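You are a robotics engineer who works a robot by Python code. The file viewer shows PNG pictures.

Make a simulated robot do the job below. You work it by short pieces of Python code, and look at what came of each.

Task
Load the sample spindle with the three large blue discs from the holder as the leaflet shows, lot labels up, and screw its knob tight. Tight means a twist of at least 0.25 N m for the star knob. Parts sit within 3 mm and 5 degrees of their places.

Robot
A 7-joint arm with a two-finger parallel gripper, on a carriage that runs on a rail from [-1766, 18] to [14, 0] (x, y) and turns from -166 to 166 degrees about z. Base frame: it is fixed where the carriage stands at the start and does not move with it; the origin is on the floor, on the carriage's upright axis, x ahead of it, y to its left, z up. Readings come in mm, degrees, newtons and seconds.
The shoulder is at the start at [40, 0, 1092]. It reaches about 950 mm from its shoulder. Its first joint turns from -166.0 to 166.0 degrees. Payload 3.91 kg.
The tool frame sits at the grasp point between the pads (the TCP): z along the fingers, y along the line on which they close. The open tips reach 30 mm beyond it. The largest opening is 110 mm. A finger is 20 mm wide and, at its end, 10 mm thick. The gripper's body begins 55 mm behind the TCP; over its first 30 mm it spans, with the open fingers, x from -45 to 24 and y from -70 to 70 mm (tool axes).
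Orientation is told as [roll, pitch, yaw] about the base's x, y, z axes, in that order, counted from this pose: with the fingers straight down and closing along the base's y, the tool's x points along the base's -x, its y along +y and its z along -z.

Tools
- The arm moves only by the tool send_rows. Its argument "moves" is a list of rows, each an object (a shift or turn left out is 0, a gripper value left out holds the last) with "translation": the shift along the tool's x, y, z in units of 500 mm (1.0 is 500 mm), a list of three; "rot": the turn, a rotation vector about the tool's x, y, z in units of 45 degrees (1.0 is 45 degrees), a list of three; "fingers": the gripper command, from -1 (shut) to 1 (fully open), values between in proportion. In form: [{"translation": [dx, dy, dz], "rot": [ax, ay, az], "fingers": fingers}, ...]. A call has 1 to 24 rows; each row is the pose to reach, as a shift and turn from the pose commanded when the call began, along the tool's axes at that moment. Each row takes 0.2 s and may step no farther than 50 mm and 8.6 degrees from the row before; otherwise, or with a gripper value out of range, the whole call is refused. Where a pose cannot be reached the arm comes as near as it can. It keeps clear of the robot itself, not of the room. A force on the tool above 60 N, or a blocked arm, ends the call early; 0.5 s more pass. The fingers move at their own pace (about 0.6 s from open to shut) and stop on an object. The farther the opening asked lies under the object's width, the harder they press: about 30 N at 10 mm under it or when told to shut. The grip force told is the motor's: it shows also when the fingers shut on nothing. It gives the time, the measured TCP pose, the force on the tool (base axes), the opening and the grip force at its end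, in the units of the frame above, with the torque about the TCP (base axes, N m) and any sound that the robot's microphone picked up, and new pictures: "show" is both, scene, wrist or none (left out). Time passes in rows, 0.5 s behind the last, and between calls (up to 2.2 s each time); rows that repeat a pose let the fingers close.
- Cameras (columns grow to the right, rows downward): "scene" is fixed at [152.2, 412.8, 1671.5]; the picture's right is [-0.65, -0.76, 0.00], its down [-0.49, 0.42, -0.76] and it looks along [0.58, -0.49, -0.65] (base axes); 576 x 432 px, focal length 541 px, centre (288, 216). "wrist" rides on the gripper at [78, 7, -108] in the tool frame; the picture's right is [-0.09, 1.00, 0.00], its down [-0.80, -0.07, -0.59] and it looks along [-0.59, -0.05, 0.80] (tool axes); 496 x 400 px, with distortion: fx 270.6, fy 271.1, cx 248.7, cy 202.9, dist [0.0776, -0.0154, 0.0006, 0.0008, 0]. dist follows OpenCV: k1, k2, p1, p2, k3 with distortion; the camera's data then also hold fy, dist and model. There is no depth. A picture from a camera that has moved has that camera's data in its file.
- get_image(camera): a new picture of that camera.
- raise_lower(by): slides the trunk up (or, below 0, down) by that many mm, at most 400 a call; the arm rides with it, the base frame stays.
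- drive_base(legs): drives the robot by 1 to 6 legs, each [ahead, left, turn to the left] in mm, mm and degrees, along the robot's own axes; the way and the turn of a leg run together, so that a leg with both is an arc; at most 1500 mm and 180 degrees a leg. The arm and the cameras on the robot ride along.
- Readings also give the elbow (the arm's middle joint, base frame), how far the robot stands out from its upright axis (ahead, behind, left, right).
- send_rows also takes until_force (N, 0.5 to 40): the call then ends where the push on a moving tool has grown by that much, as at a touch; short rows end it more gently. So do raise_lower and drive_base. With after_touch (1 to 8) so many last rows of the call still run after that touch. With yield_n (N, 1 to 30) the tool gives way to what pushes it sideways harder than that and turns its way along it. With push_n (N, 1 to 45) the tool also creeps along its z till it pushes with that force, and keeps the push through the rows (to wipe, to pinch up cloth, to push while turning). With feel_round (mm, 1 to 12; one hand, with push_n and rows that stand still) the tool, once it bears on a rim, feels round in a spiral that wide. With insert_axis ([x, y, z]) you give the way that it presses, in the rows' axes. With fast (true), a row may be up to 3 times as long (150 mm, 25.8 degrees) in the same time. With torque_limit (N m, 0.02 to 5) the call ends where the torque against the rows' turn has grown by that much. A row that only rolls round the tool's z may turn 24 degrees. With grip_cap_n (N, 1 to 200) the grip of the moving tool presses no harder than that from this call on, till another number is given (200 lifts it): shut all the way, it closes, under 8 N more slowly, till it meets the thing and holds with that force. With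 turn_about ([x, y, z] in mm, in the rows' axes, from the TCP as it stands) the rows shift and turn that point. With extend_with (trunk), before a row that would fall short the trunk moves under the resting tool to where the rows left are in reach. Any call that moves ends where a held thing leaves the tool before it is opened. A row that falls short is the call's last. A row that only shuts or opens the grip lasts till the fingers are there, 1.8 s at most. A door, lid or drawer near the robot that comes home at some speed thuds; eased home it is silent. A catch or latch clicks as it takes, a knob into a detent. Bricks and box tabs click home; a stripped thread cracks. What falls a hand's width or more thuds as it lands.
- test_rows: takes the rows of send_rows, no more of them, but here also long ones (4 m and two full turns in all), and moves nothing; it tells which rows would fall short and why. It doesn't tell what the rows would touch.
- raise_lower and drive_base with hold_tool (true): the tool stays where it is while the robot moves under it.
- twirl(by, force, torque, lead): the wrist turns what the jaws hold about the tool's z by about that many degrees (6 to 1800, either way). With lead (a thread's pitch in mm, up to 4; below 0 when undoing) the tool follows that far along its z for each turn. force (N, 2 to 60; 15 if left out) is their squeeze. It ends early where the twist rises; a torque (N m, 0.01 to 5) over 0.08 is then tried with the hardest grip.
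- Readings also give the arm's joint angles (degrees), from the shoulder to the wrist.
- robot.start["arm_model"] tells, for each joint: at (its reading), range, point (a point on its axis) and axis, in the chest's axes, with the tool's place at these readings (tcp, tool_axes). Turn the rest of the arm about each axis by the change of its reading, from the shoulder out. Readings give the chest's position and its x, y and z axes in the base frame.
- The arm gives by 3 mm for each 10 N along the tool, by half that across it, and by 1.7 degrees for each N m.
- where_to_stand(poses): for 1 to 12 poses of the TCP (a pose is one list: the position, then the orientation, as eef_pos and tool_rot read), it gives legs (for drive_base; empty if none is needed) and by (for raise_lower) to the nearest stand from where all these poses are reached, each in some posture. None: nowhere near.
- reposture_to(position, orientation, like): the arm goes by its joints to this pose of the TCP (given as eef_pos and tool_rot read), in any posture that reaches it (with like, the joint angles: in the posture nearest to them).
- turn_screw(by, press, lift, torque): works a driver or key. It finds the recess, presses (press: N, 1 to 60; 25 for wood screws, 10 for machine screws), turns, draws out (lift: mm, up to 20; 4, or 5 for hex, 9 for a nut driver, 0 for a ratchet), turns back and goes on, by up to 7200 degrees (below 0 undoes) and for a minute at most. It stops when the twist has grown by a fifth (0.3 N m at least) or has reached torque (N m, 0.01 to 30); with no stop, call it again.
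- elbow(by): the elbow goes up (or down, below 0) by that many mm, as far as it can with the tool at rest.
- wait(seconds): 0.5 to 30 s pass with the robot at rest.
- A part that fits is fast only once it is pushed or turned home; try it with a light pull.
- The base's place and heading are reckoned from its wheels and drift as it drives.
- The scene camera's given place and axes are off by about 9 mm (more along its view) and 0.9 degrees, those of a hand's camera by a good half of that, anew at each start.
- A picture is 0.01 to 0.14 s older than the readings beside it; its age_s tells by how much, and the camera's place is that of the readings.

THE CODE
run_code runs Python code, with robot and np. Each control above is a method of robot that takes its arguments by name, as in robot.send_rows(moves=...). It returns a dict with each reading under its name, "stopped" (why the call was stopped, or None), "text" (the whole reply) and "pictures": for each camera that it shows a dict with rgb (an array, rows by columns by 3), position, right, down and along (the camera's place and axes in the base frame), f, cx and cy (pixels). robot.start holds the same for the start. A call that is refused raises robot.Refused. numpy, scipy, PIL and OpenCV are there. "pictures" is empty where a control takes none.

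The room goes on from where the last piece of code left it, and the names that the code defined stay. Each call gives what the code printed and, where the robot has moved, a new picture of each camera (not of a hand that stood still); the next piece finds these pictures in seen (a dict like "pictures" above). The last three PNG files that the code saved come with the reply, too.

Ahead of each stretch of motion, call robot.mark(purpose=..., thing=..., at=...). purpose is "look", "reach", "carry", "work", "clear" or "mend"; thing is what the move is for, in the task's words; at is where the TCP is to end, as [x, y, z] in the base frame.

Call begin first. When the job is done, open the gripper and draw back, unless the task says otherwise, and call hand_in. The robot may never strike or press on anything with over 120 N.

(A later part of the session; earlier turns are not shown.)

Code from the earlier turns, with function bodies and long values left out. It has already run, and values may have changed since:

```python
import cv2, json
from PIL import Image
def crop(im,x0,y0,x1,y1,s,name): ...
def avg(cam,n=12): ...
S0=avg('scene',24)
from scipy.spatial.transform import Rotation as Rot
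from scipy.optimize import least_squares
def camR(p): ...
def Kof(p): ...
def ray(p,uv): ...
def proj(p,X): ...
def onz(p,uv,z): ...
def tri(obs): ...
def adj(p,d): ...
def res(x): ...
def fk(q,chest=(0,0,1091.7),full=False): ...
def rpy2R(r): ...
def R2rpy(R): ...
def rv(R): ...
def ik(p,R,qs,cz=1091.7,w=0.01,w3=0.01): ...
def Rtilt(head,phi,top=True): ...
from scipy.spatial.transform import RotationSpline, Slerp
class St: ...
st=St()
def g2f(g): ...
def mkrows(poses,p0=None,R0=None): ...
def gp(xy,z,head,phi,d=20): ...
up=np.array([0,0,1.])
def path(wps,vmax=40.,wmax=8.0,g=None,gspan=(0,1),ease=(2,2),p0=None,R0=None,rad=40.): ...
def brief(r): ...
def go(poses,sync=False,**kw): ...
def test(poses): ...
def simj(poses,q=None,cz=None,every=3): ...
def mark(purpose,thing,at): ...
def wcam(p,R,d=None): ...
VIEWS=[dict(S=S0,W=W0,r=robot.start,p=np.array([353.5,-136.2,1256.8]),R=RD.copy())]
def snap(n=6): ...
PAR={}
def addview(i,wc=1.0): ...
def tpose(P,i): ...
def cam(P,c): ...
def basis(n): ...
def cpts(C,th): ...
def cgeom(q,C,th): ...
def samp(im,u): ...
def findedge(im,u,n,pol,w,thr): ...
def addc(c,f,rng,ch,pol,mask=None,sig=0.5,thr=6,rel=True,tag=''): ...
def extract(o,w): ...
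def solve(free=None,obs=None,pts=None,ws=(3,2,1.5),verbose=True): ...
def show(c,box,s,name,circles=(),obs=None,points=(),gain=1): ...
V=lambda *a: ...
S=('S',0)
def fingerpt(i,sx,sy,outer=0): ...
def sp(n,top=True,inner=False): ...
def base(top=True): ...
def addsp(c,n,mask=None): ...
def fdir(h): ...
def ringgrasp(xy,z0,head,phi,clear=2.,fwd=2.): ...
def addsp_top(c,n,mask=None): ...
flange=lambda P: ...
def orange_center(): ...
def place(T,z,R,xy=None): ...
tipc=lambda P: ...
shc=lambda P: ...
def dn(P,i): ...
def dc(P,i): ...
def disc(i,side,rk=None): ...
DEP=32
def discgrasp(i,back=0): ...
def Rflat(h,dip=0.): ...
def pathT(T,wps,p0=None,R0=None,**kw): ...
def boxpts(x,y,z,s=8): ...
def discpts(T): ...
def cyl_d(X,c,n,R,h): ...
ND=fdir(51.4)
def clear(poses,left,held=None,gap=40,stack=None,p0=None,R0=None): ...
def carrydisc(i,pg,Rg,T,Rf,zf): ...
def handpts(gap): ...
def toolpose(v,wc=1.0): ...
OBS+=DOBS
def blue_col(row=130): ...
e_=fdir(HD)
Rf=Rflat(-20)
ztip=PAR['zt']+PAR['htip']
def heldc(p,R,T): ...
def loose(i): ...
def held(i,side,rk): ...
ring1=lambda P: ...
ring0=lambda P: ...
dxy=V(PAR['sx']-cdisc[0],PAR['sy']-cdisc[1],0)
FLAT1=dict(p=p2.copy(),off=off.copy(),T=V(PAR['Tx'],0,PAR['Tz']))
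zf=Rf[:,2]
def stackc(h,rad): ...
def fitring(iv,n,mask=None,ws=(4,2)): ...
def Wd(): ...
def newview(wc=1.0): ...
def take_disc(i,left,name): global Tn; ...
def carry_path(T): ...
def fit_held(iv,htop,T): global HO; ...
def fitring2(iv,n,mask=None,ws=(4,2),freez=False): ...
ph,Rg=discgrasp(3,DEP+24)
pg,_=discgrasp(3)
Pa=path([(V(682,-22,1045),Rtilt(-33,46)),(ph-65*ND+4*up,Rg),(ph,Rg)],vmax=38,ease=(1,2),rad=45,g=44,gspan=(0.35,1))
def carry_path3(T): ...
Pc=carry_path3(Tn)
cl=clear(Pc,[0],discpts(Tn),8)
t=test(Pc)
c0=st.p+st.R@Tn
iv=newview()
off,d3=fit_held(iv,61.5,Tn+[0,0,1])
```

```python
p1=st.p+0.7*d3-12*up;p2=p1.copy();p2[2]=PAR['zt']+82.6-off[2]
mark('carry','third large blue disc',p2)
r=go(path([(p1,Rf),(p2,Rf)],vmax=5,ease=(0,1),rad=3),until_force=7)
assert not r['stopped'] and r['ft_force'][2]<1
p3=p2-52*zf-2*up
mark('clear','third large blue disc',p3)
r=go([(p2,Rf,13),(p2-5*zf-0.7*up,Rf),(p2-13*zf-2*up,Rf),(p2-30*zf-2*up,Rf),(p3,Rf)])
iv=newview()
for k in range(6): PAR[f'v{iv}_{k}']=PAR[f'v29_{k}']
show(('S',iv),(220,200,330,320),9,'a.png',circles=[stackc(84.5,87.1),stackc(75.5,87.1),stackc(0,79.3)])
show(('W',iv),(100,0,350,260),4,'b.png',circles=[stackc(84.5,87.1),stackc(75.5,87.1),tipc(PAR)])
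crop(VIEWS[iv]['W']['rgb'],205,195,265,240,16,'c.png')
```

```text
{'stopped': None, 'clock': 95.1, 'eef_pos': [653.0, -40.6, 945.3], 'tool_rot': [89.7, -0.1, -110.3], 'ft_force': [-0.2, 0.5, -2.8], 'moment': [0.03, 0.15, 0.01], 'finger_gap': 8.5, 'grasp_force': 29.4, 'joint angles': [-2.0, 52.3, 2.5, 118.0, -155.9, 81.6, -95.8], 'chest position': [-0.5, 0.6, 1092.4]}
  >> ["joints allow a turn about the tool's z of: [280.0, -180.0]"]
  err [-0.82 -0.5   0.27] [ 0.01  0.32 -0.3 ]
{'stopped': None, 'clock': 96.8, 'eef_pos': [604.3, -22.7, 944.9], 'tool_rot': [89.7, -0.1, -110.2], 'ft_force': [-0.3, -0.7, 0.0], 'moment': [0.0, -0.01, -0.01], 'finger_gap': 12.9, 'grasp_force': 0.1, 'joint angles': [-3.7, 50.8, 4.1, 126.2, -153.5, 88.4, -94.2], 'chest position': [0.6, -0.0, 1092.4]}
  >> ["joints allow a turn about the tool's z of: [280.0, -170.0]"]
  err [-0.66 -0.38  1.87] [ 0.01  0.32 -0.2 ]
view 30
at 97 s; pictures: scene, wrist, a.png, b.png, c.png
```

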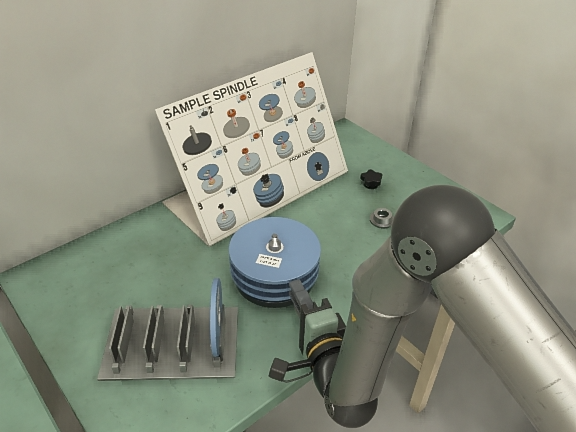

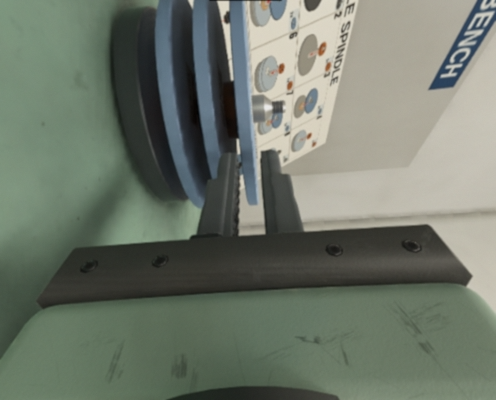

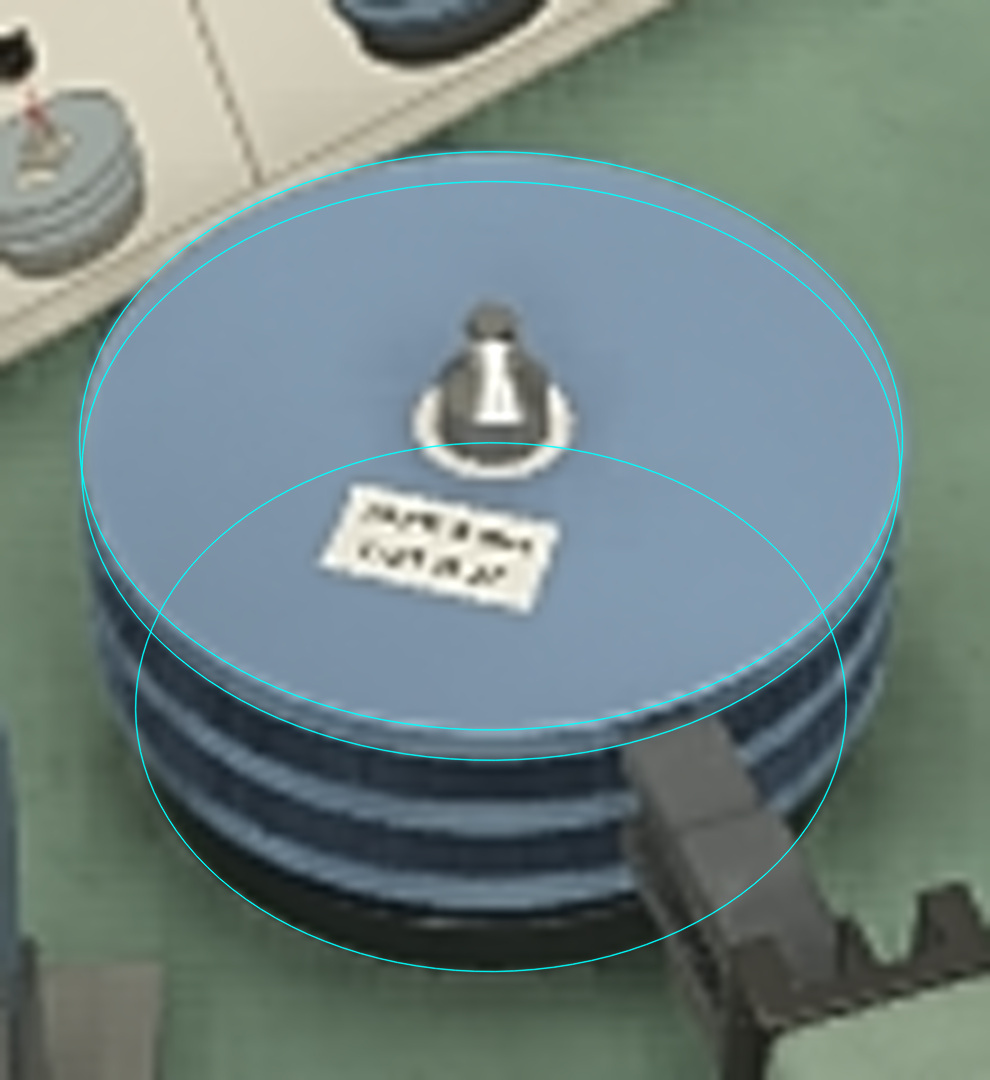

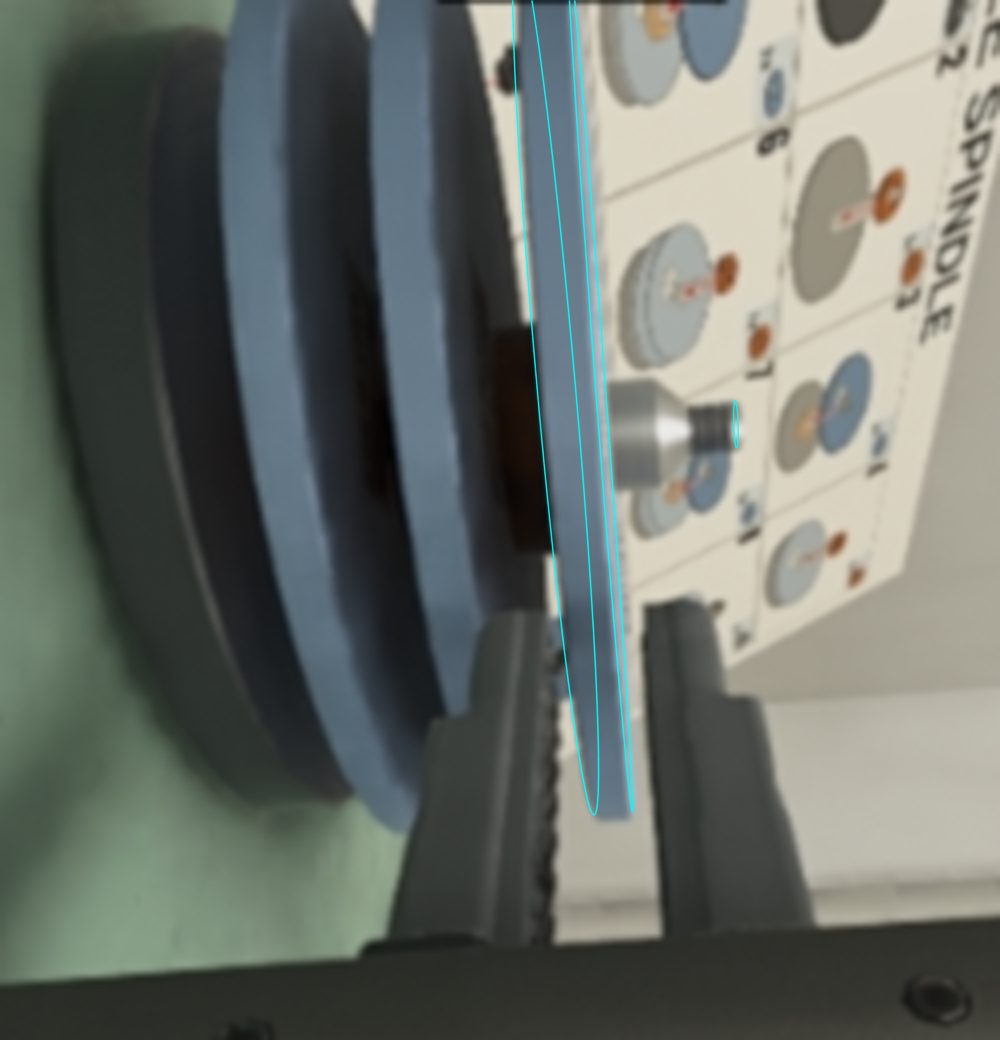

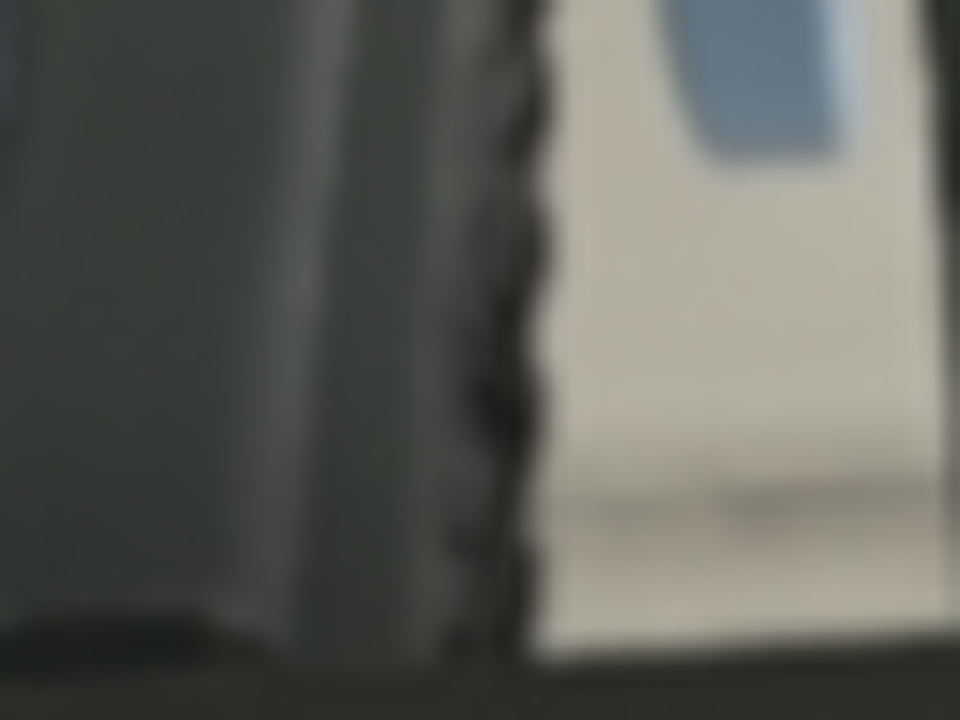

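```python
pL,RL=ringgrasp((PAR['Lx'],PAR['Ly']),PAR['zt']+4,-52,35,2.0,2.0)
hov=pL+30*up-6*fdir(-52)
sl=Slerp([0,1],Rot.from_matrix([Rf,RL]))
P=path([(V(572,-110,1025),sl(0.3).as_matrix()),(hov+V(-25,45,42),RL),(hov,RL)],vmax=38,wmax=8,ease=(1,2),rad=35,g=64,gspan=(0.35,1))
cl=clear(P,[0],None,13,stack=85);t=test(P+[(pL,RL)]);print(len(P),cl,t)
assert cl['stack'][0]>14 and t.startswith('every')
mark('reach','steel collar',pL)
r=go(P); iv=newview(); ivL=iv
PAR.update(rh=19.,riL=12.5)
hub=lambda P:(V(P['Lx'],P['Ly'],P['zt']+P['hL']),P['rh']);hubi=lambda P:(V(P['Lx'],P['Ly'],P['zt']+P['hL']),P['riL'])
show(('W',iv),(100,0,400,260),4,'a.png',circles=[flange(PAR),hub(PAR),hubi(PAR)])
```

```text
19 {'D0': (73.6, 0), 'table': (29.2, 0), 'shaft': (90.1, 0), 'leaflet': (125.9, 18), 'stack': (15.3, 0)} every row is in reach
{'stopped': None, 'clock': 101.0, 'eef_pos': [699.8, -351.3, 925.6], 'tool_rot': [0.0, 34.9, 128.4], 'ft_force': [-0.1, 0.2, -0.4], 'moment': [-0.02, -0.01, 0.01], 'finger_gap': 63.9, 'grasp_force': 0.1, 'joint angles': [38.1, 57.2, 25.3, 72.4, -67.2, 36.5, -107.0], 'chest position': [0.4, 0.1, 1092.7]}
  >> ["joints allow a turn about the tool's z of: [360.0, -70.0]"]
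  err [ 0.8   1.22 -0.55] [0.08 0.06 0.4 ]
view 31
at 101 s; pictures: scene, wrist, a.png
```

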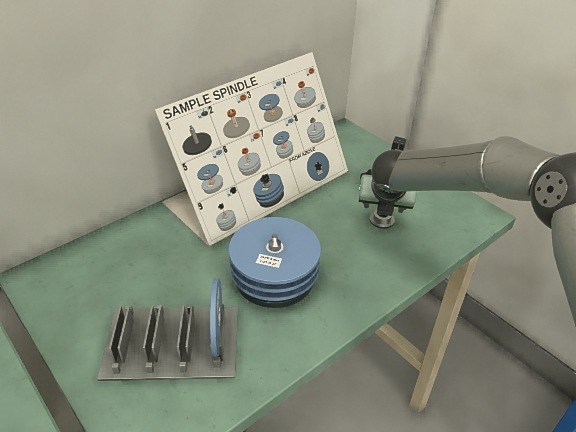

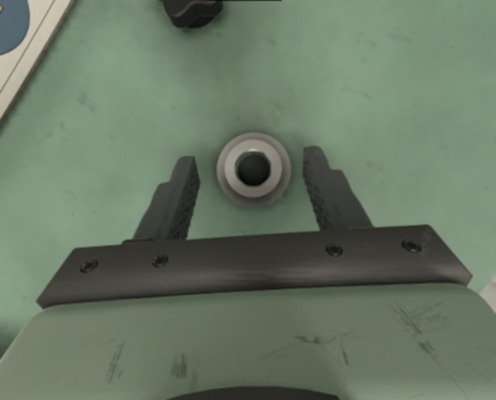

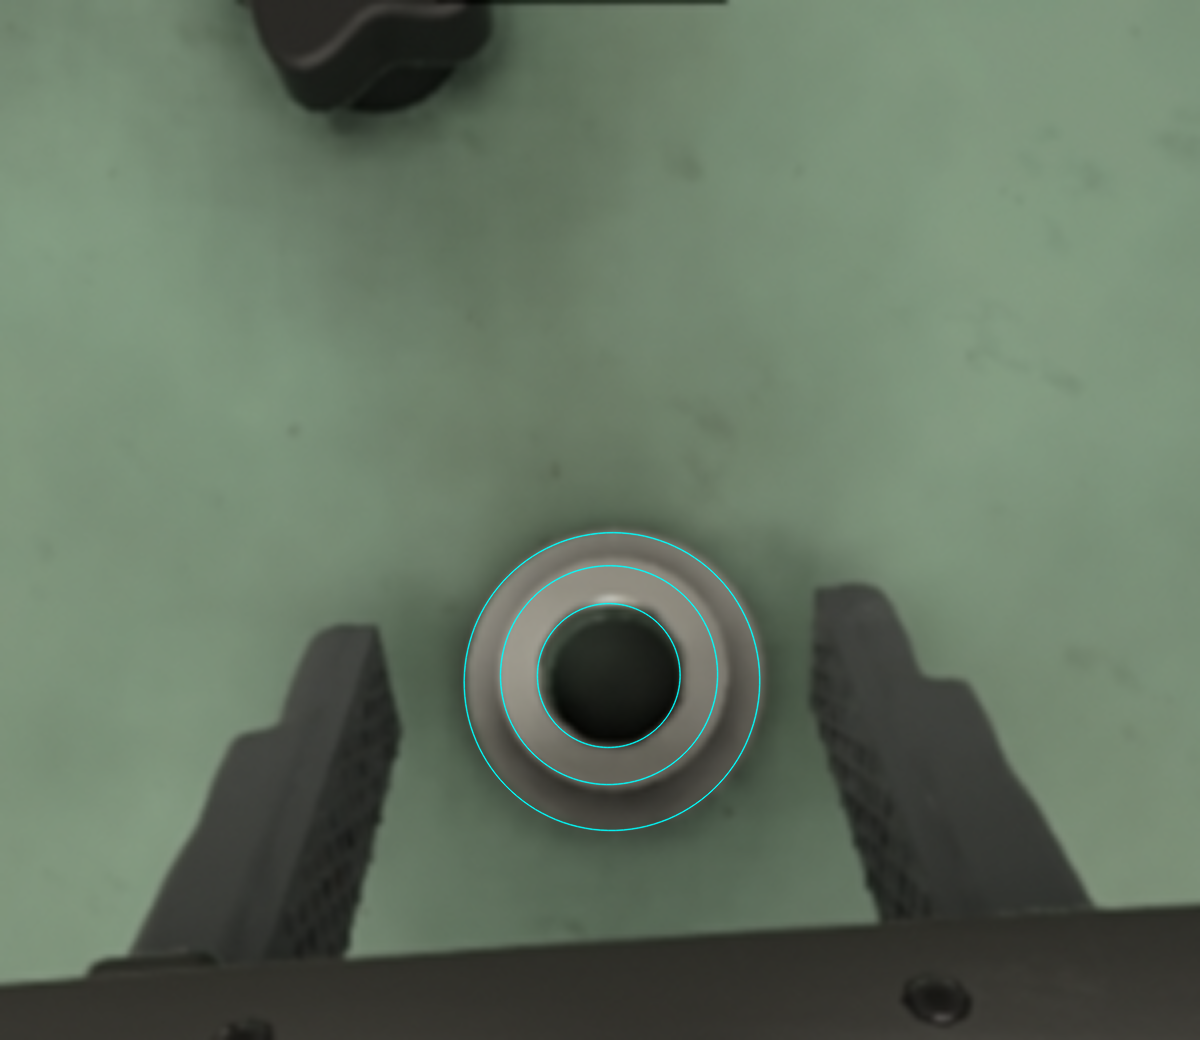

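```python
PAR.update(rh=20.,hL=20.)
def fitcollar(iv,mask=None):
    n0=len(OBS);c=('W',iv);addc(c,hub,(0,360),'r',-1,mask,thr=3);addc(c,flange,(0,360),'gr',1,mask,thr=2);o=OBS[n0:];del OBS[n0:]
    solve(['Lx','Ly','rh'],o,[],ws=(3,2));return o
fitcollar(iv);p_,R_=tpose(PAR,iv);offc=p_-st.p;print(offc)
pL,RL=ringgrasp((PAR['Lx'],PAR['Ly']),PAR['zt']+4,-52,35,2.0,2.0);pL[:2]-=0.5*offc[:2]
mark('reach','steel collar',pL)
r=go(path([(pL,RL)],vmax=14,ease=(1,1)))
im=robot.get_image(camera='wrist')['pictures']['wrist']['rgb'].astype(float).mean(2);e=proj(wcam(st.p,st.R,Wd()),hub(PAR)[0]);x,y=e.astype(int)
print(im[y-5:y+5,x-5:x+5].mean(),im[y-29:y-24,x-5:x+5].mean())
assert abs(r['ft_force'][2])<2 and im[y-5:y+5,x-5:x+5].mean()<60 and im[y-29:y-24,x-5:x+5].mean()>90
r=go([(st.p,st.R,0)])
iv=newview(); o=fitcollar(iv,lambda x,y:np.abs(x-251)<30)
p_,R_=tpose(PAR,iv); ringT=R_.T@(V(PAR['Lx'],PAR['Ly'],PAR['zt'])-p_); print(ringT)
show(('W',iv),(120,90,380,260),5,'a.png',obs=o)
```

```text
cost 26.8 135
Lx=708.95±0.05, Ly=-366.46±0.05, rh=19.78±0.05
[0.2  0.85 0.44]
{'stopped': None, 'clock': 102.2, 'eef_pos': [701.2, -356.4, 896.1], 'tool_rot': [0.1, 35.0, 128.3], 'ft_force': [-0.2, 0.1, 0.4], 'moment': [0.01, 0.01, 0.03], 'finger_gap': 63.9, 'grasp_force': 0.0, 'joint angles': [37.2, 60.2, 23.4, 71.0, -68.7, 34.3, -105.4], 'chest position': [0.6, -0.0, 1092.7]}
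  >> ["joints allow a turn about the tool's z of: [360.0, -70.0]"]
  err [-0.87  1.81 -0.05] [-0.05  0.06  0.24]
36.13333333333333 142.30666666666667
{'stopped': None, 'clock': 103.1, 'eef_pos': [701.0, -356.6, 896.5], 'tool_rot': [0.2, 35.0, 127.8], 'ft_force': [-0.1, -0.7, -0.1], 'moment': [0.05, -0.01, 0.0], 'finger_gap': 39.2, 'grasp_force': 30.5, 'joint angles': [37.1, 60.2, 23.3, 70.9, -68.7, 34.6, -105.0], 'chest position': [0.5, 0.1, 1092.7]}
  >> ['mean force: [0.27, 0.09, -0.05]', "joints allow a turn about the tool's z of: [360.0, -70.0]"]
  err [-1.07  1.61  0.35] [-0.1   0.13 -0.31]
view 32
cost 14.5 88
Lx=708.85±0.06, Ly=-366.94±0.05, rh=19.76±0.04
[-11.64  -0.03  37.11]
at 103 s; pictures: scene, wrist, a.png
```

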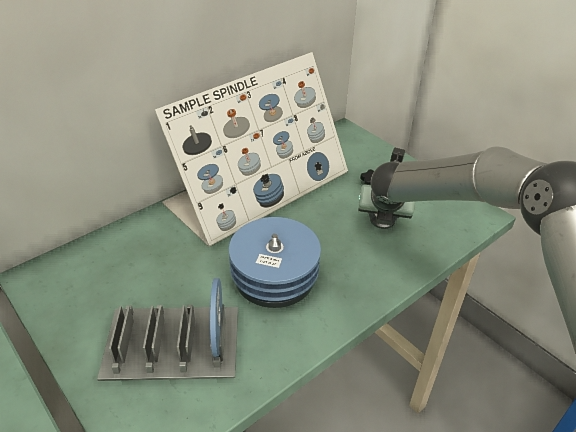

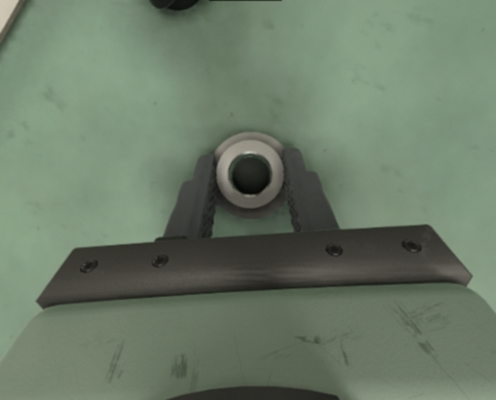

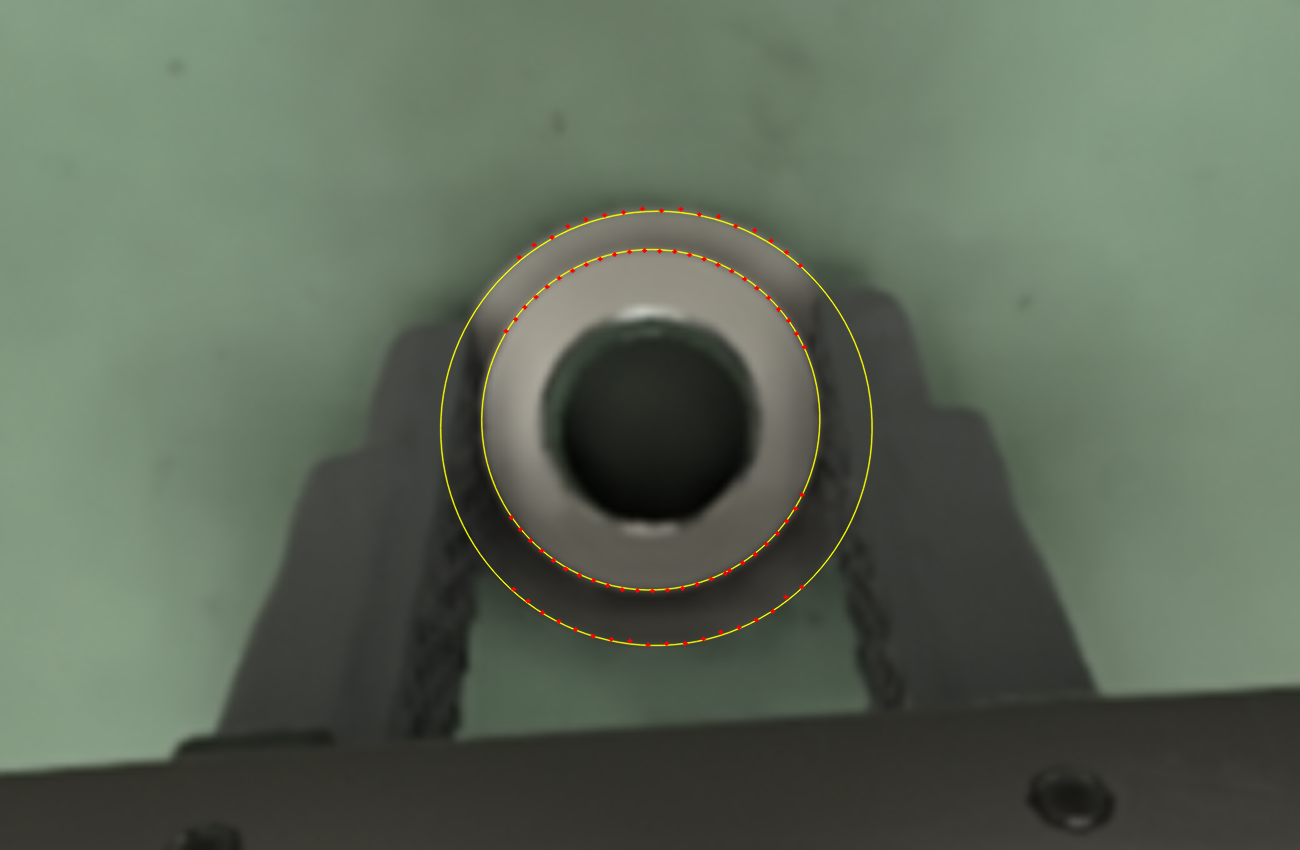

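```python
Rp=Rtilt(-32,35); ph=place(ringT,ztip+8,Rp)
P=path([(st.p+75*up,st.R),(V(*(0.4*st.p+0.6*ph)[:2],ph[2]+12),Rtilt(-40,35)),(ph,Rp)],vmax=36,ease=(2,2),rad=35)
th=np.radians(np.arange(0,360,20));heldL=ringT+(np.c_[28*np.cos(th),28*np.sin(th),0*th])@st.R
cl=clear(P,[0],heldL,39,stack=85);print(len(P),cl);assert cl['stack'][0]>20
mark('carry','steel collar',place(ringT,PAR['zt']+84.5,Rp))
r=go(P); iv=newview(); p_,R_=tpose(PAR,iv)
show(('W',iv),(120,90,380,260),5,'a.png',circles=[(p_+R_@ringT+20*up,19.8),(p_+R_@ringT,12.3),tipc(PAR),stackc(84.5,87.1)]);print(p_+R_@ringT)
```

```text
13 {'D0': (93.0, 12), 'table': (5.0, 0), 'shaft': (9.8, 11), 'leaflet': (124.2, 0), 'stack': (37.5, 12)}
{'stopped': None, 'clock': 106.0, 'eef_pos': [719.1, -59.1, 1019.9], 'tool_rot': [0.0, 35.0, 148.0], 'ft_force': [0.8, -0.8, -2.2], 'moment': [0.02, 0.01, 0.05], 'finger_gap': 39.2, 'grasp_force': 29.8, 'joint angles': [22.0, 42.7, 33.6, 87.5, -67.9, 42.0, -101.5], 'chest position': [-0.1, 0.4, 1091.2]}
  >> ["joints allow a turn about the tool's z of: [360.0, -70.0]"]
  err [-1.26  2.71  0.48] [ 0. -0.  0.]
view 33
[729.18 -66.27 982.11]
at 106 s; pictures: scene, wrist, a.png
```

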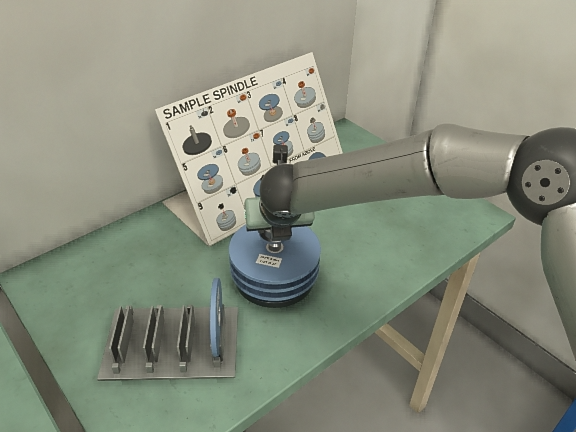

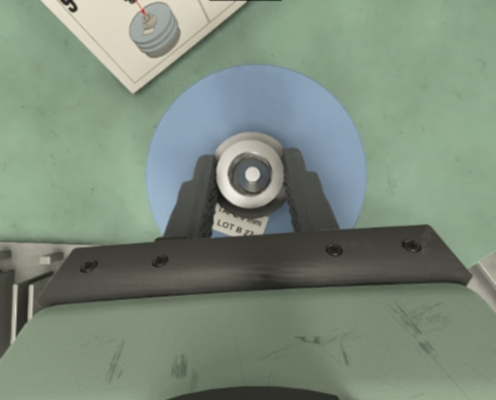

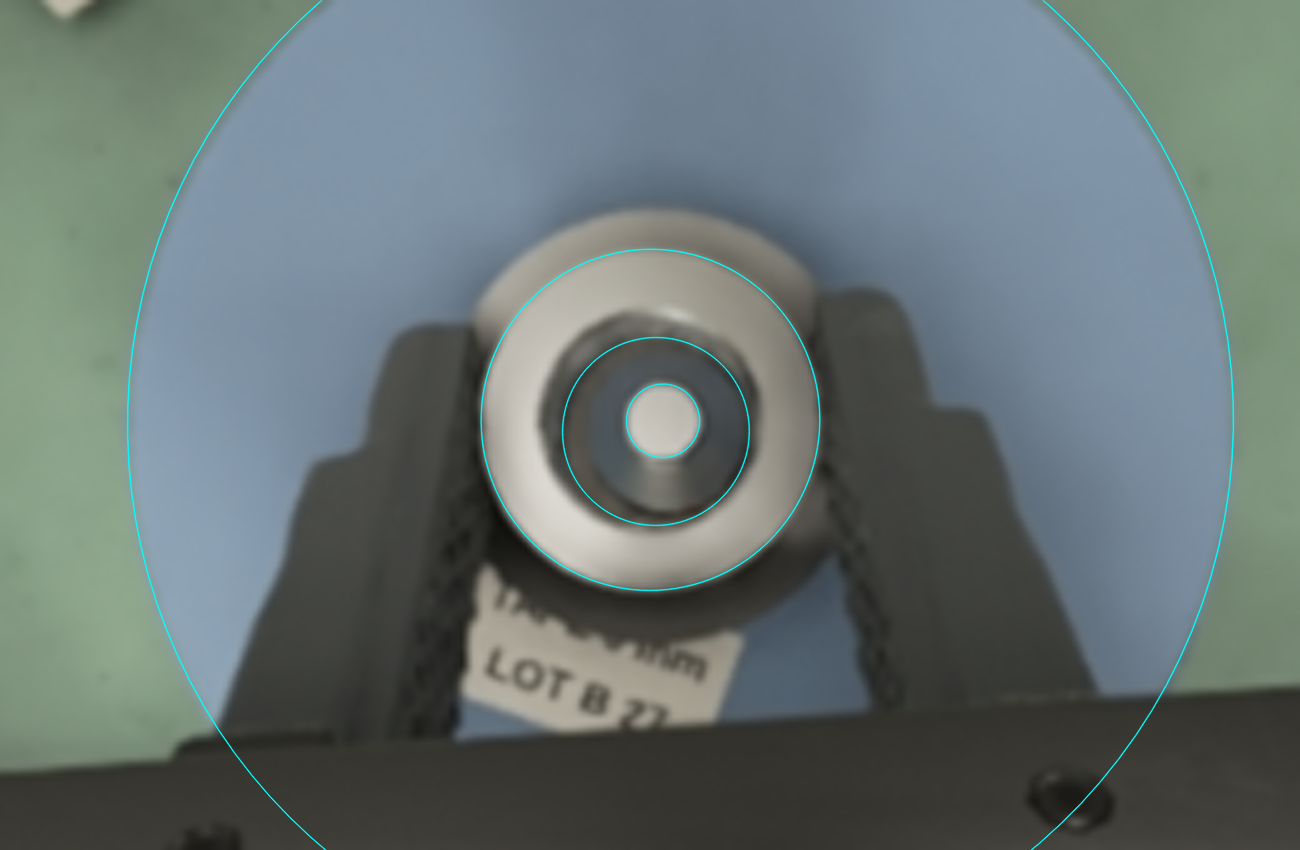

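```python
zs=PAR['zt']+84.5
corr=V(1.1,-1.6,0)
mark('carry','steel collar',place(ringT,zs,Rp))
r=go(path([(place(ringT,ztip-2,Rp)+corr,Rp),(place(ringT,zs-0.5,Rp)+corr,Rp)],vmax=5.0,ease=(0,1),rad=3),until_force=10)
iv=newview(0);p_,R_=tpose(PAR,iv);print(p_+R_@ringT,zs)
show(('W',iv),(100,30,400,260),4,'a.png',circles=[stackc(104.5,19.8),tipc(PAR),stackc(84.5,87.1)])
g=lambda im:255*(np.clip(im,0,255)/255)**0.55
a=cv2.resize(g(VIEWS[14]['W']['rgb'][40:140,0:100]),None,fx=6,fy=6,interpolation=cv2.INTER_CUBIC)
b=cv2.resize(g(VIEWS[23]['W']['rgb'][190:290,10:110]),None,fx=6,fy=6,interpolation=cv2.INTER_CUBIC)
c=cv2.resize(g(S0['rgb'][165:195,356:386]),None,fx=20,fy=20,interpolation=cv2.INTER_CUBIC)
d=cv2.resize(g(VIEWS[22]['W']['rgb'][207:237,222:252]),None,fx=20,fy=20,interpolation=cv2.INTER_CUBIC)
Image.fromarray(np.clip(np.vstack([np.hstack([a,b]),np.hstack([c,d])]),0,255).astype(np.uint8)).save('b.png')
```

```text
{'stopped': None, 'clock': 108.0, 'eef_pos': [720.5, -62.2, 984.1], 'tool_rot': [-0.2, 35.1, 147.9], 'ft_force': [-2.9, 0.5, 4.7], 'moment': [-0.09, -0.05, -0.03], 'finger_gap': 39.2, 'grasp_force': 29.8, 'joint angles': [21.1, 45.7, 32.0, 88.2, -72.7, 39.8, -96.6], 'chest position': [0.3, 0.1, 1091.6]}
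  >> ["joints allow a turn about the tool's z of: [360.0, -70.0]"]
  err [-0.96  1.21  3.18] [ 0.09 -0.17  0.01]
view 34
[731.02 -68.18 946.64] 944.3395300024199
at 108 s; pictures: scene, wrist, a.png, b.png
```

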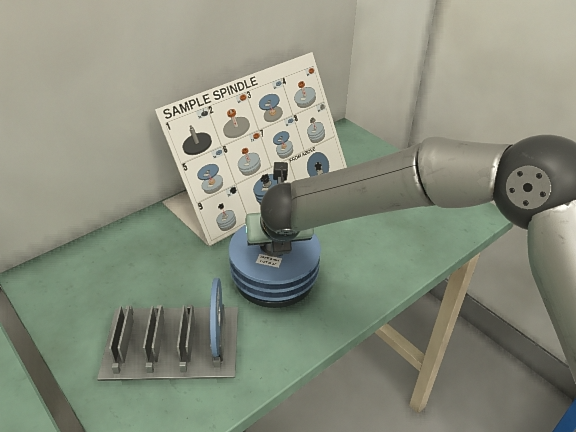

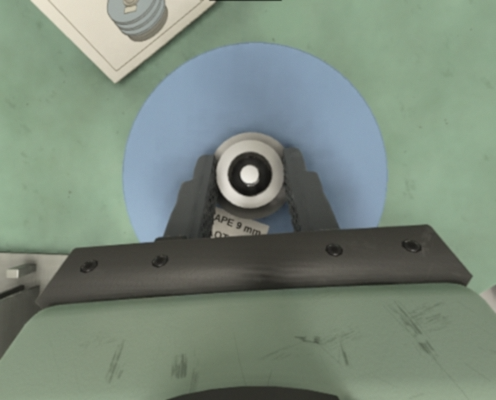

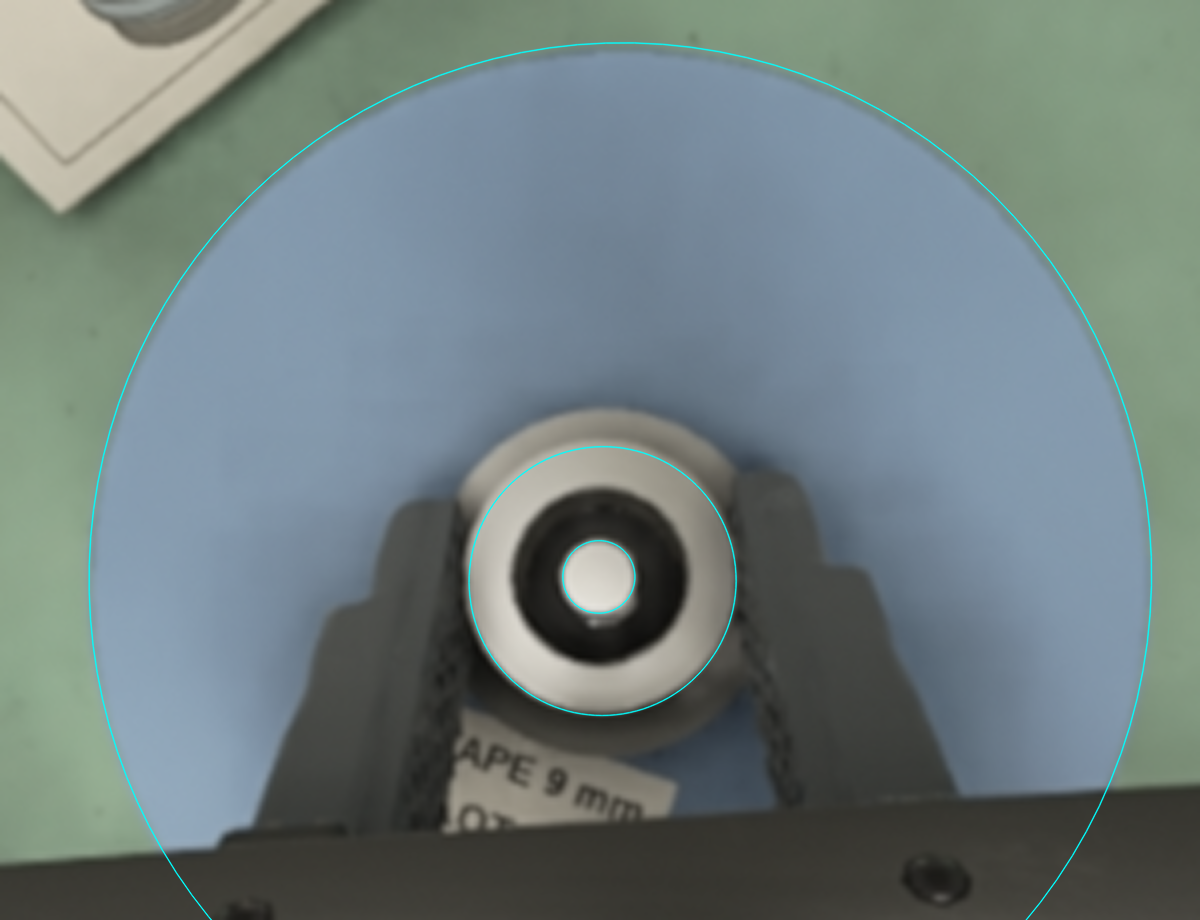

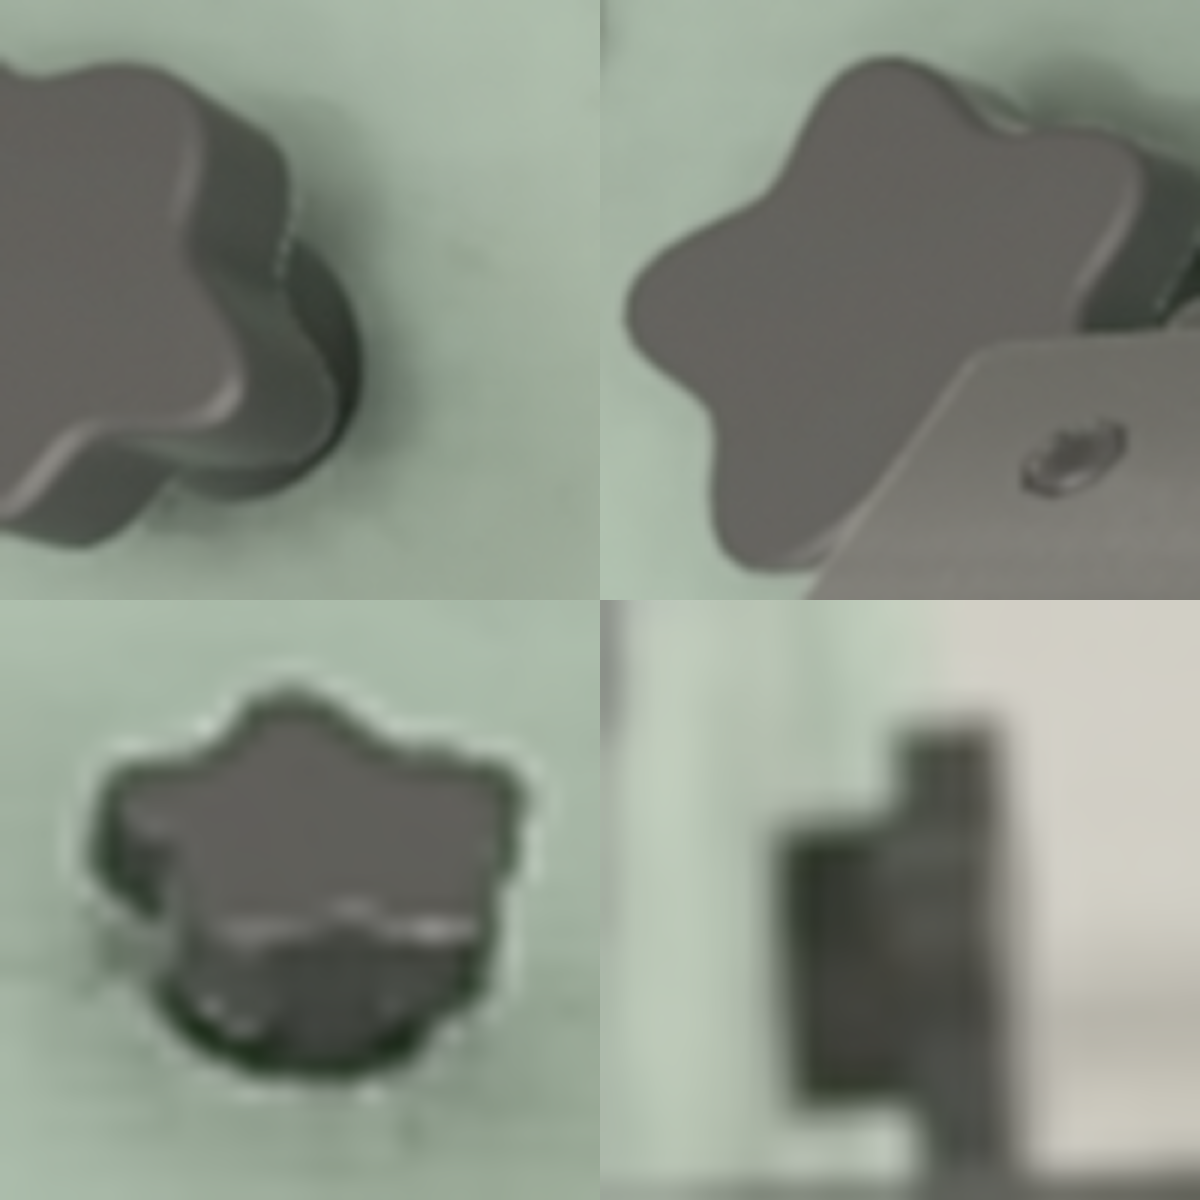

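```python
def star(P,th,h,c=None,a=None):
    c=V(P['Kx'],P['Ky'],P['zt']) if c is None else c;a=P['Ka'] if a is None else a
    t=np.radians(th);r=P['K0']+P['K1']*np.cos(5*t)+P['K2']*np.cos(10*t);t=t+np.radians(a)
    return c+np.c_[r*np.cos(t),r*np.sin(t),h+0*t]
q23=cam(PAR,('W',23))
tips=[(10+25/6,190+312/6),(10+295/6,190+58/6),(10+535/6,190+160/6),(10+150/6,190+570/6)]
for h in (26,28,30):
    X=np.array([onz(q23,u,PAR['zt']+h) for u in tips]);o=least_squares(lambda x:np.linalg.norm(X[:,:2]-x[:2],axis=1)-x[2],[820,-445,27]);print(h,o.x,np.degrees(np.arctan2(X[:,1]-o.x[1],X[:,0]-o.x[0]))%72,onz(cam(PAR,S),(356+315/20,165+225/20),PAR['zt']+h))
PAR.update(Kx=o.x[0],Ky=o.x[1],Ka=float(np.median(np.degrees(np.arctan2(X[:,1]-o.x[1],X[:,0]-o.x[0]))%72)),K0=23.,K1=3.5,K2=-0.3,Kh=28.,Kb=15.,Kr=18.)
def knob_mask(P,q,box,s=8,c=None,a=None):
    x0,y0,x1,y1=box;m=np.zeros(((y1-y0)*s,(x1-x0)*s),np.uint8);th=np.arange(0,360,4.)
    T=lambda X:np.round(((proj(q,X)-[x0,y0])*s-.5)*16).astype(np.int32)
    c=V(P['Kx'],P['Ky'],P['zt']) if c is None else c
    for A,B in [(T(star(P,th,P['Kh'],c,a)),T(star(P,th,P['Kb'],c,a))),(T(cpts((c+P['Kb']*up,P['Kr']),th)),T(cpts((c,P['Kr']),th)))]:
        cv2.fillPoly(m,[A],255,8,4);cv2.fillPoly(m,[B],255,8,4)
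        for i in range(len(A)): cv2.fillConvexPoly(m,np.array([A[i-1],A[i],B[i],B[i-1]]),255,8,4)
    return cv2.GaussianBlur(cv2.resize(m.astype(np.float32)/255,(x1-x0,y1-y0),interpolation=cv2.INTER_AREA),(0,0),0.8)
def darkmask(c,box,poly=None,lo=55,hi=100):
    x0,y0,x1,y1=box;im=VIEWS[c[1]][c[0]]['rgb'][y0:y1,x0:x1,1];m=np.clip((hi-im)/(hi-lo),0,1);w=np.ones_like(m)
    if poly is not None: cv2.fillPoly(w,[np.array(poly,np.int32)-[x0,y0]],0)
    return cv2.GaussianBlur(m,(0,0),0.6),w
KV=[(('W',14),(0,40,70,140),None,50,100),(('W',23),(5,190,120,292),[(30,295),(70,243),(106,238),(125,200),(125,295)],50,100),(S,(356,165,386,195),None,50,100),(('W',22),(226,208,250,233),None,60,150),(('W',31),(155,3,230,35),None,50,100)]
KM=[darkmask(*k) for k in KV];KQ=[cam(PAR,k[0]) for k in KV];KK=['Kx','Ky','Ka','K0','K1','K2','Kh','Kb','Kr']
def f(x):
    P=dict(PAR);P.update(zip(KK,x));r=[]
    for j,(k,(m,w),q) in enumerate(zip(KV,KM,KQ)):
        q=dict(q);q['cx']=q['cx']+x[9+2*j];q['cy']=q['cy']+x[10+2*j];r.append(((knob_mask(P,q,k[1])-m)*w).ravel())
    return np.concatenate(r+[0.4*x[9:]*np.repeat([1,1,4,1,1],2)])
def jac(f,h=0.25): return lambda x:np.array([(f(x+h*e)-f(x-h*e))/(2*h) for e in np.eye(len(x))]).T
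o=least_squares(f,np.r_[[PAR[k] for k in KK],np.zeros(10)],jac=jac(f),max_nfev=20);print(o.x,o.cost);PAR.update(zip(KK,o.x[:9]))
def showknob(c,box,s,cc=None,a=None):
    q=cam(PAR,c);x0,y0,x1,y1=box;im=np.ascontiguousarray(np.clip(cv2.resize(g(q['rgb'][y0:y1,x0:x1]),None,fx=s,fy=s,interpolation=cv2.INTER_CUBIC),0,255).astype(np.uint8));th=np.arange(0,361,2.)
    c0=V(PAR['Kx'],PAR['Ky'],PAR['zt']) if cc is None else cc
    for X,col in ((star(PAR,th,PAR['Kh'],cc,a),(255,255,0)),(star(PAR,th,PAR['Kb'],cc,a),(0,255,255)),(cpts((c0,PAR['Kr']),th),(255,0,255))):
        cv2.polylines(im,[np.round(((proj(q,X)-[x0,y0])*s-.5)*16).astype(np.int32)],False,col,1,cv2.LINE_AA,4)
    return im
Image.fromarray(np.vstack([np.hstack([showknob(('W',14),(0,40,100,140),6),showknob(('W',23),(10,190,110,290),6)]),np.hstack([showknob(S,(356,165,386,195),20),showknob(('W',22),(222,207,252,237),20)])])).save('a.png')
```

```text
26 [ 814.72 -444.53   26.87] [36.9  28.86 34.1  35.9 ] [ 814.95 -441.18  885.84]
28 [ 813.32 -445.24   26.55] [36.9  28.86 34.1  35.9 ] [ 813.28 -439.03  887.84]
30 [ 811.92 -445.96   26.22] [36.9  28.86 34.1  35.9 ] [ 811.61 -436.87  889.84]
[ 814.36 -441.68   35.7    23.58    3.81   -0.07   25.33   10.82   22.      1.69   -1.84    3.8    -5.51    0.1    -0.53   -0.04    1.58    1.88
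   -2.15] 173.70432923841247
at 108 s; pictures: a.png
```

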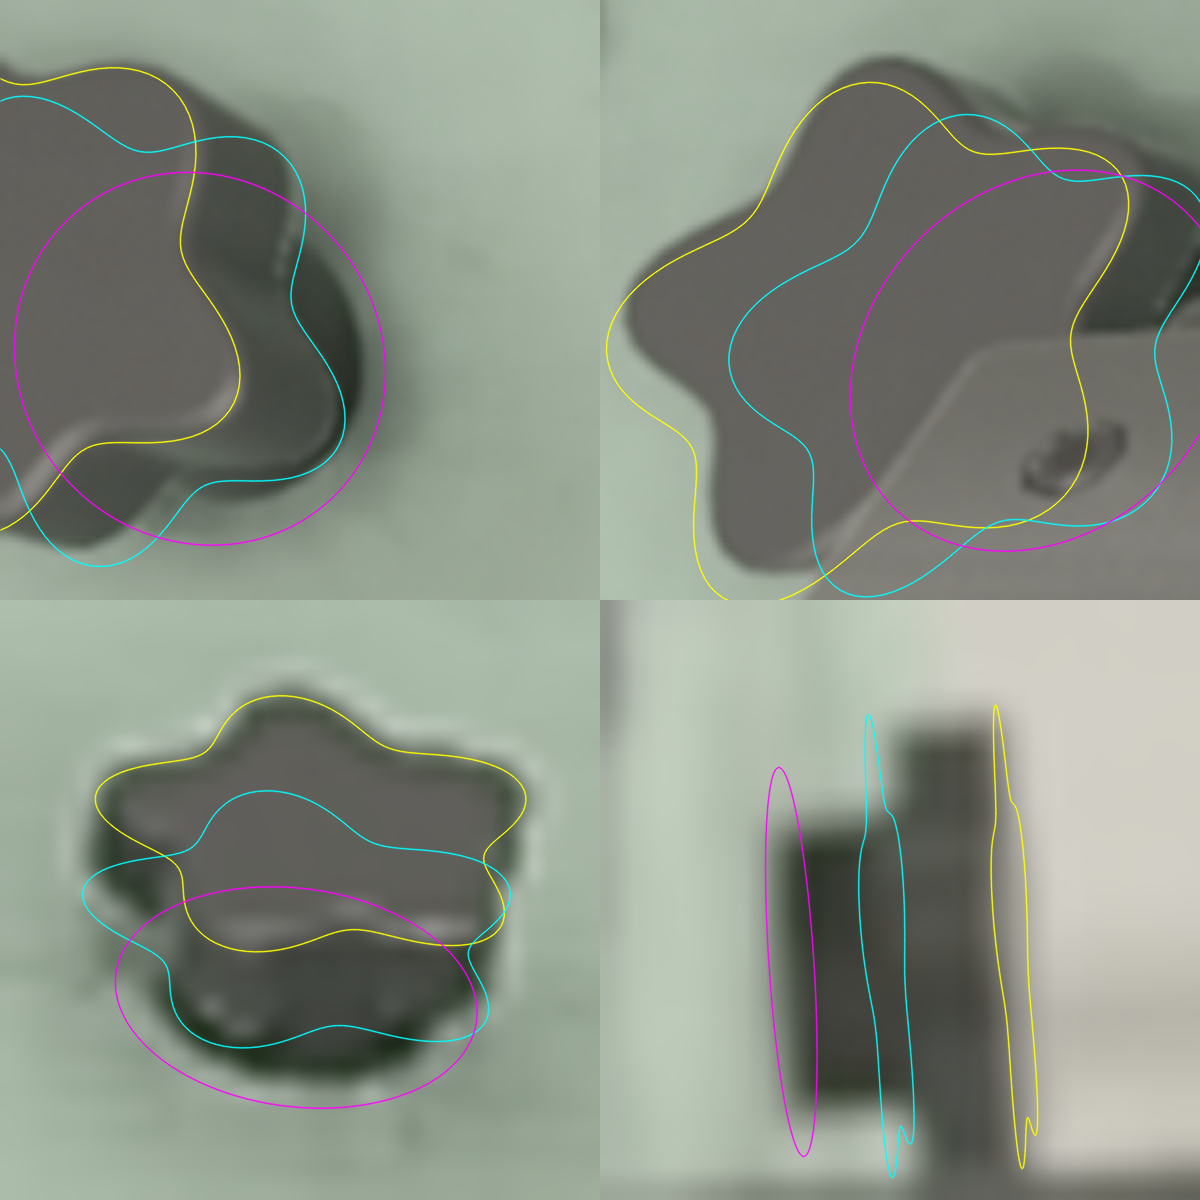

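```python
def greymask(c,box,poly=None):
    x0,y0,x1,y1=box;im=VIEWS[c[1]][c[0]]['rgb'][y0:y1,x0:x1];s_=im[...,1]+3*(im[...,1]-im[...,0])
    bg=cv2.dilate(s_,np.ones((5,5)));bg=np.maximum(bg,70);m=np.clip((bg-s_)/(bg-38),0,1);m=np.clip((m-.3)/.45,0,1);w=np.ones_like(m)
    if poly is not None: cv2.fillPoly(w,[np.array(poly,np.int32)-[x0,y0]],0)
    return cv2.GaussianBlur(m,(0,0),0.6),w
KM=[greymask(*k[:3]) for k in KV];KM[3]=darkmask(*KV[3])
PAR.update(Kr=16.5,Kb=14.,Kh=25.5,K0=23.,K1=3.6)
o=least_squares(f,np.r_[[PAR[k] for k in KK],np.zeros(10)],jac=jac(f),max_nfev=20);print(o.x,o.cost);PAR.update(zip(KK,o.x[:9]))
Image.fromarray(np.vstack([np.hstack([showknob(('W',14),(0,40,100,140),6),showknob(('W',23),(10,190,110,290),6)]),np.hstack([showknob(S,(356,165,386,195),20),showknob(('W',22),(222,207,252,237),20)])])).save('a.png')
def knobgrasp(phi=51):
    hd=PAR['Ka']-72;R=Rtilt(hd,phi);return V(PAR['Kx'],PAR['Ky'],PAR['zt']+(PAR['Kh']+PAR['Kb'])/2)+6*fdir(hd)-18*R[:,2],R,hd
pK,RK,hK=knobgrasp();hov=pK+38*up-16*fdir(hK)
P=path([(st.p+30*up,st.R),(V(722,-190,1020),Rtilt(-42,40)),(hov+V(-25,50,30),Rtilt(-40,49)),(hov,RK),(pK,RK)],vmax=38)
q=simj(P);KT=RK.T@(V(PAR['Kx'],PAR['Ky'],PAR['zt'])-pK);print(KT)
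R1=Rtilt(-22,51)
P2=path([(pK+70*up-20*fdir(hK),RK),(place(KT,ztip+25,R1)+V(0,-80,0),Rtilt(-30,51)),(place(KT,ztip,R1),R1)],p0=pK,R0=RK)+[(place(KT,ztip-3,Rtilt(h,51)),Rtilt(h,51)) for h in range(-22,-96,-8)]
q=simj(P2,q,every=2);print(test(P+P2),clear(P2,[0],None,52,p0=pK,R0=RK))
```

```text
[ 814.16 -443.32   34.77   22.91    3.85    0.11   27.     15.35   17.13    2.32    1.27    2.07   -2.41   -0.45    0.36   -0.85   -0.03    0.28
    1.82] 99.39606238637462
0 [721. -63. 993.] [ 21.  45.  32.  88. -71.  40. -99.] dq 2.0 e 0.0
3 [ 722. -141. 1016.] [  24.   43.   27.   86.  -69.   39. -100.] dq 2.0 e 0.0
6 [ 736. -244. 1003.] [  28.   47.   21.   80.  -72.   32. -100.] dq 3.0 e 0.0
9 [ 761. -343.  972.] [  32.   56.   18.   68.  -74.   24. -106.] dq 5.0 e 0.0
12 [ 796. -429.  924.] [  37.   73.   24.   45.  -68.   22. -127.] dq 10.0 e 0.0
14 [ 808. -438.  892.] [  36.   81.   27.   34.  -65.   24. -135.] dq 4.0 e 0.0
[-20.23   0.    26.66]
0 [ 805. -436.  904.] [  36.   78.   26.   37.  -65.   23. -133.] dq 3.0 e 0.0
2 [ 791. -418.  957.] [  36.   67.   21.   50.  -65.   21. -126.] dq 8.0 e 0.0
4 [ 774. -352.  981.] [  29.   56.   10.   67.  -71.   15. -109.] dq 9.0 e 0.0
6 [ 756. -281.  998.] [ 18.  48.  -0.  80. -80.  12. -91.] dq 9.0 e 0.0
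8 [ 739. -209. 1016.] [ 10.  41.  -3.  89. -89.  13. -77.] dq 6.0 e 0.0
10 [ 724. -137. 1026.] [  5.  37.  -2.  96. -95.  16. -69.] dq 4.0 e 0.0
12 [ 723.  -77. 1011.] [   3.   37.    2.   99. -106.   18.  -60.] dq 5.0 e 0.0
14 [ 723.  -65. 1004.] [   2.   38.    3.   99. -109.   19.  -58.] dq 1.0 e 0.0
16 [ 724.  -63. 1004.] [ -0.  40.   4.  94. -87.  33. -67.] dq 9.0 e 0.0
18 [ 726.  -62. 1004.] [ -3.  45.   6.  85. -74.  48. -68.] dq 8.0 e 0.0
20 [ 728.  -61. 1004.] [ -5.  51.   6.  73. -65.  64. -67.] dq 8.0 e 0.0
22 [ 730.  -60. 1004.] [ -6.  59.   5.  57. -57.  79. -66.] dq 9.0 e 0.0
23 [ 731.  -60. 1004.] [ -6.  64.   5.  46. -54.  88. -66.] dq 10.0 e 0.0
every row is in reach {'D0': (49.0, 23), 'table': (11.3, 0), 'shaft': (12.2, 12), 'leaflet': (15.7, 0)}
at 108 s; pictures: scene, wrist, a.png
```

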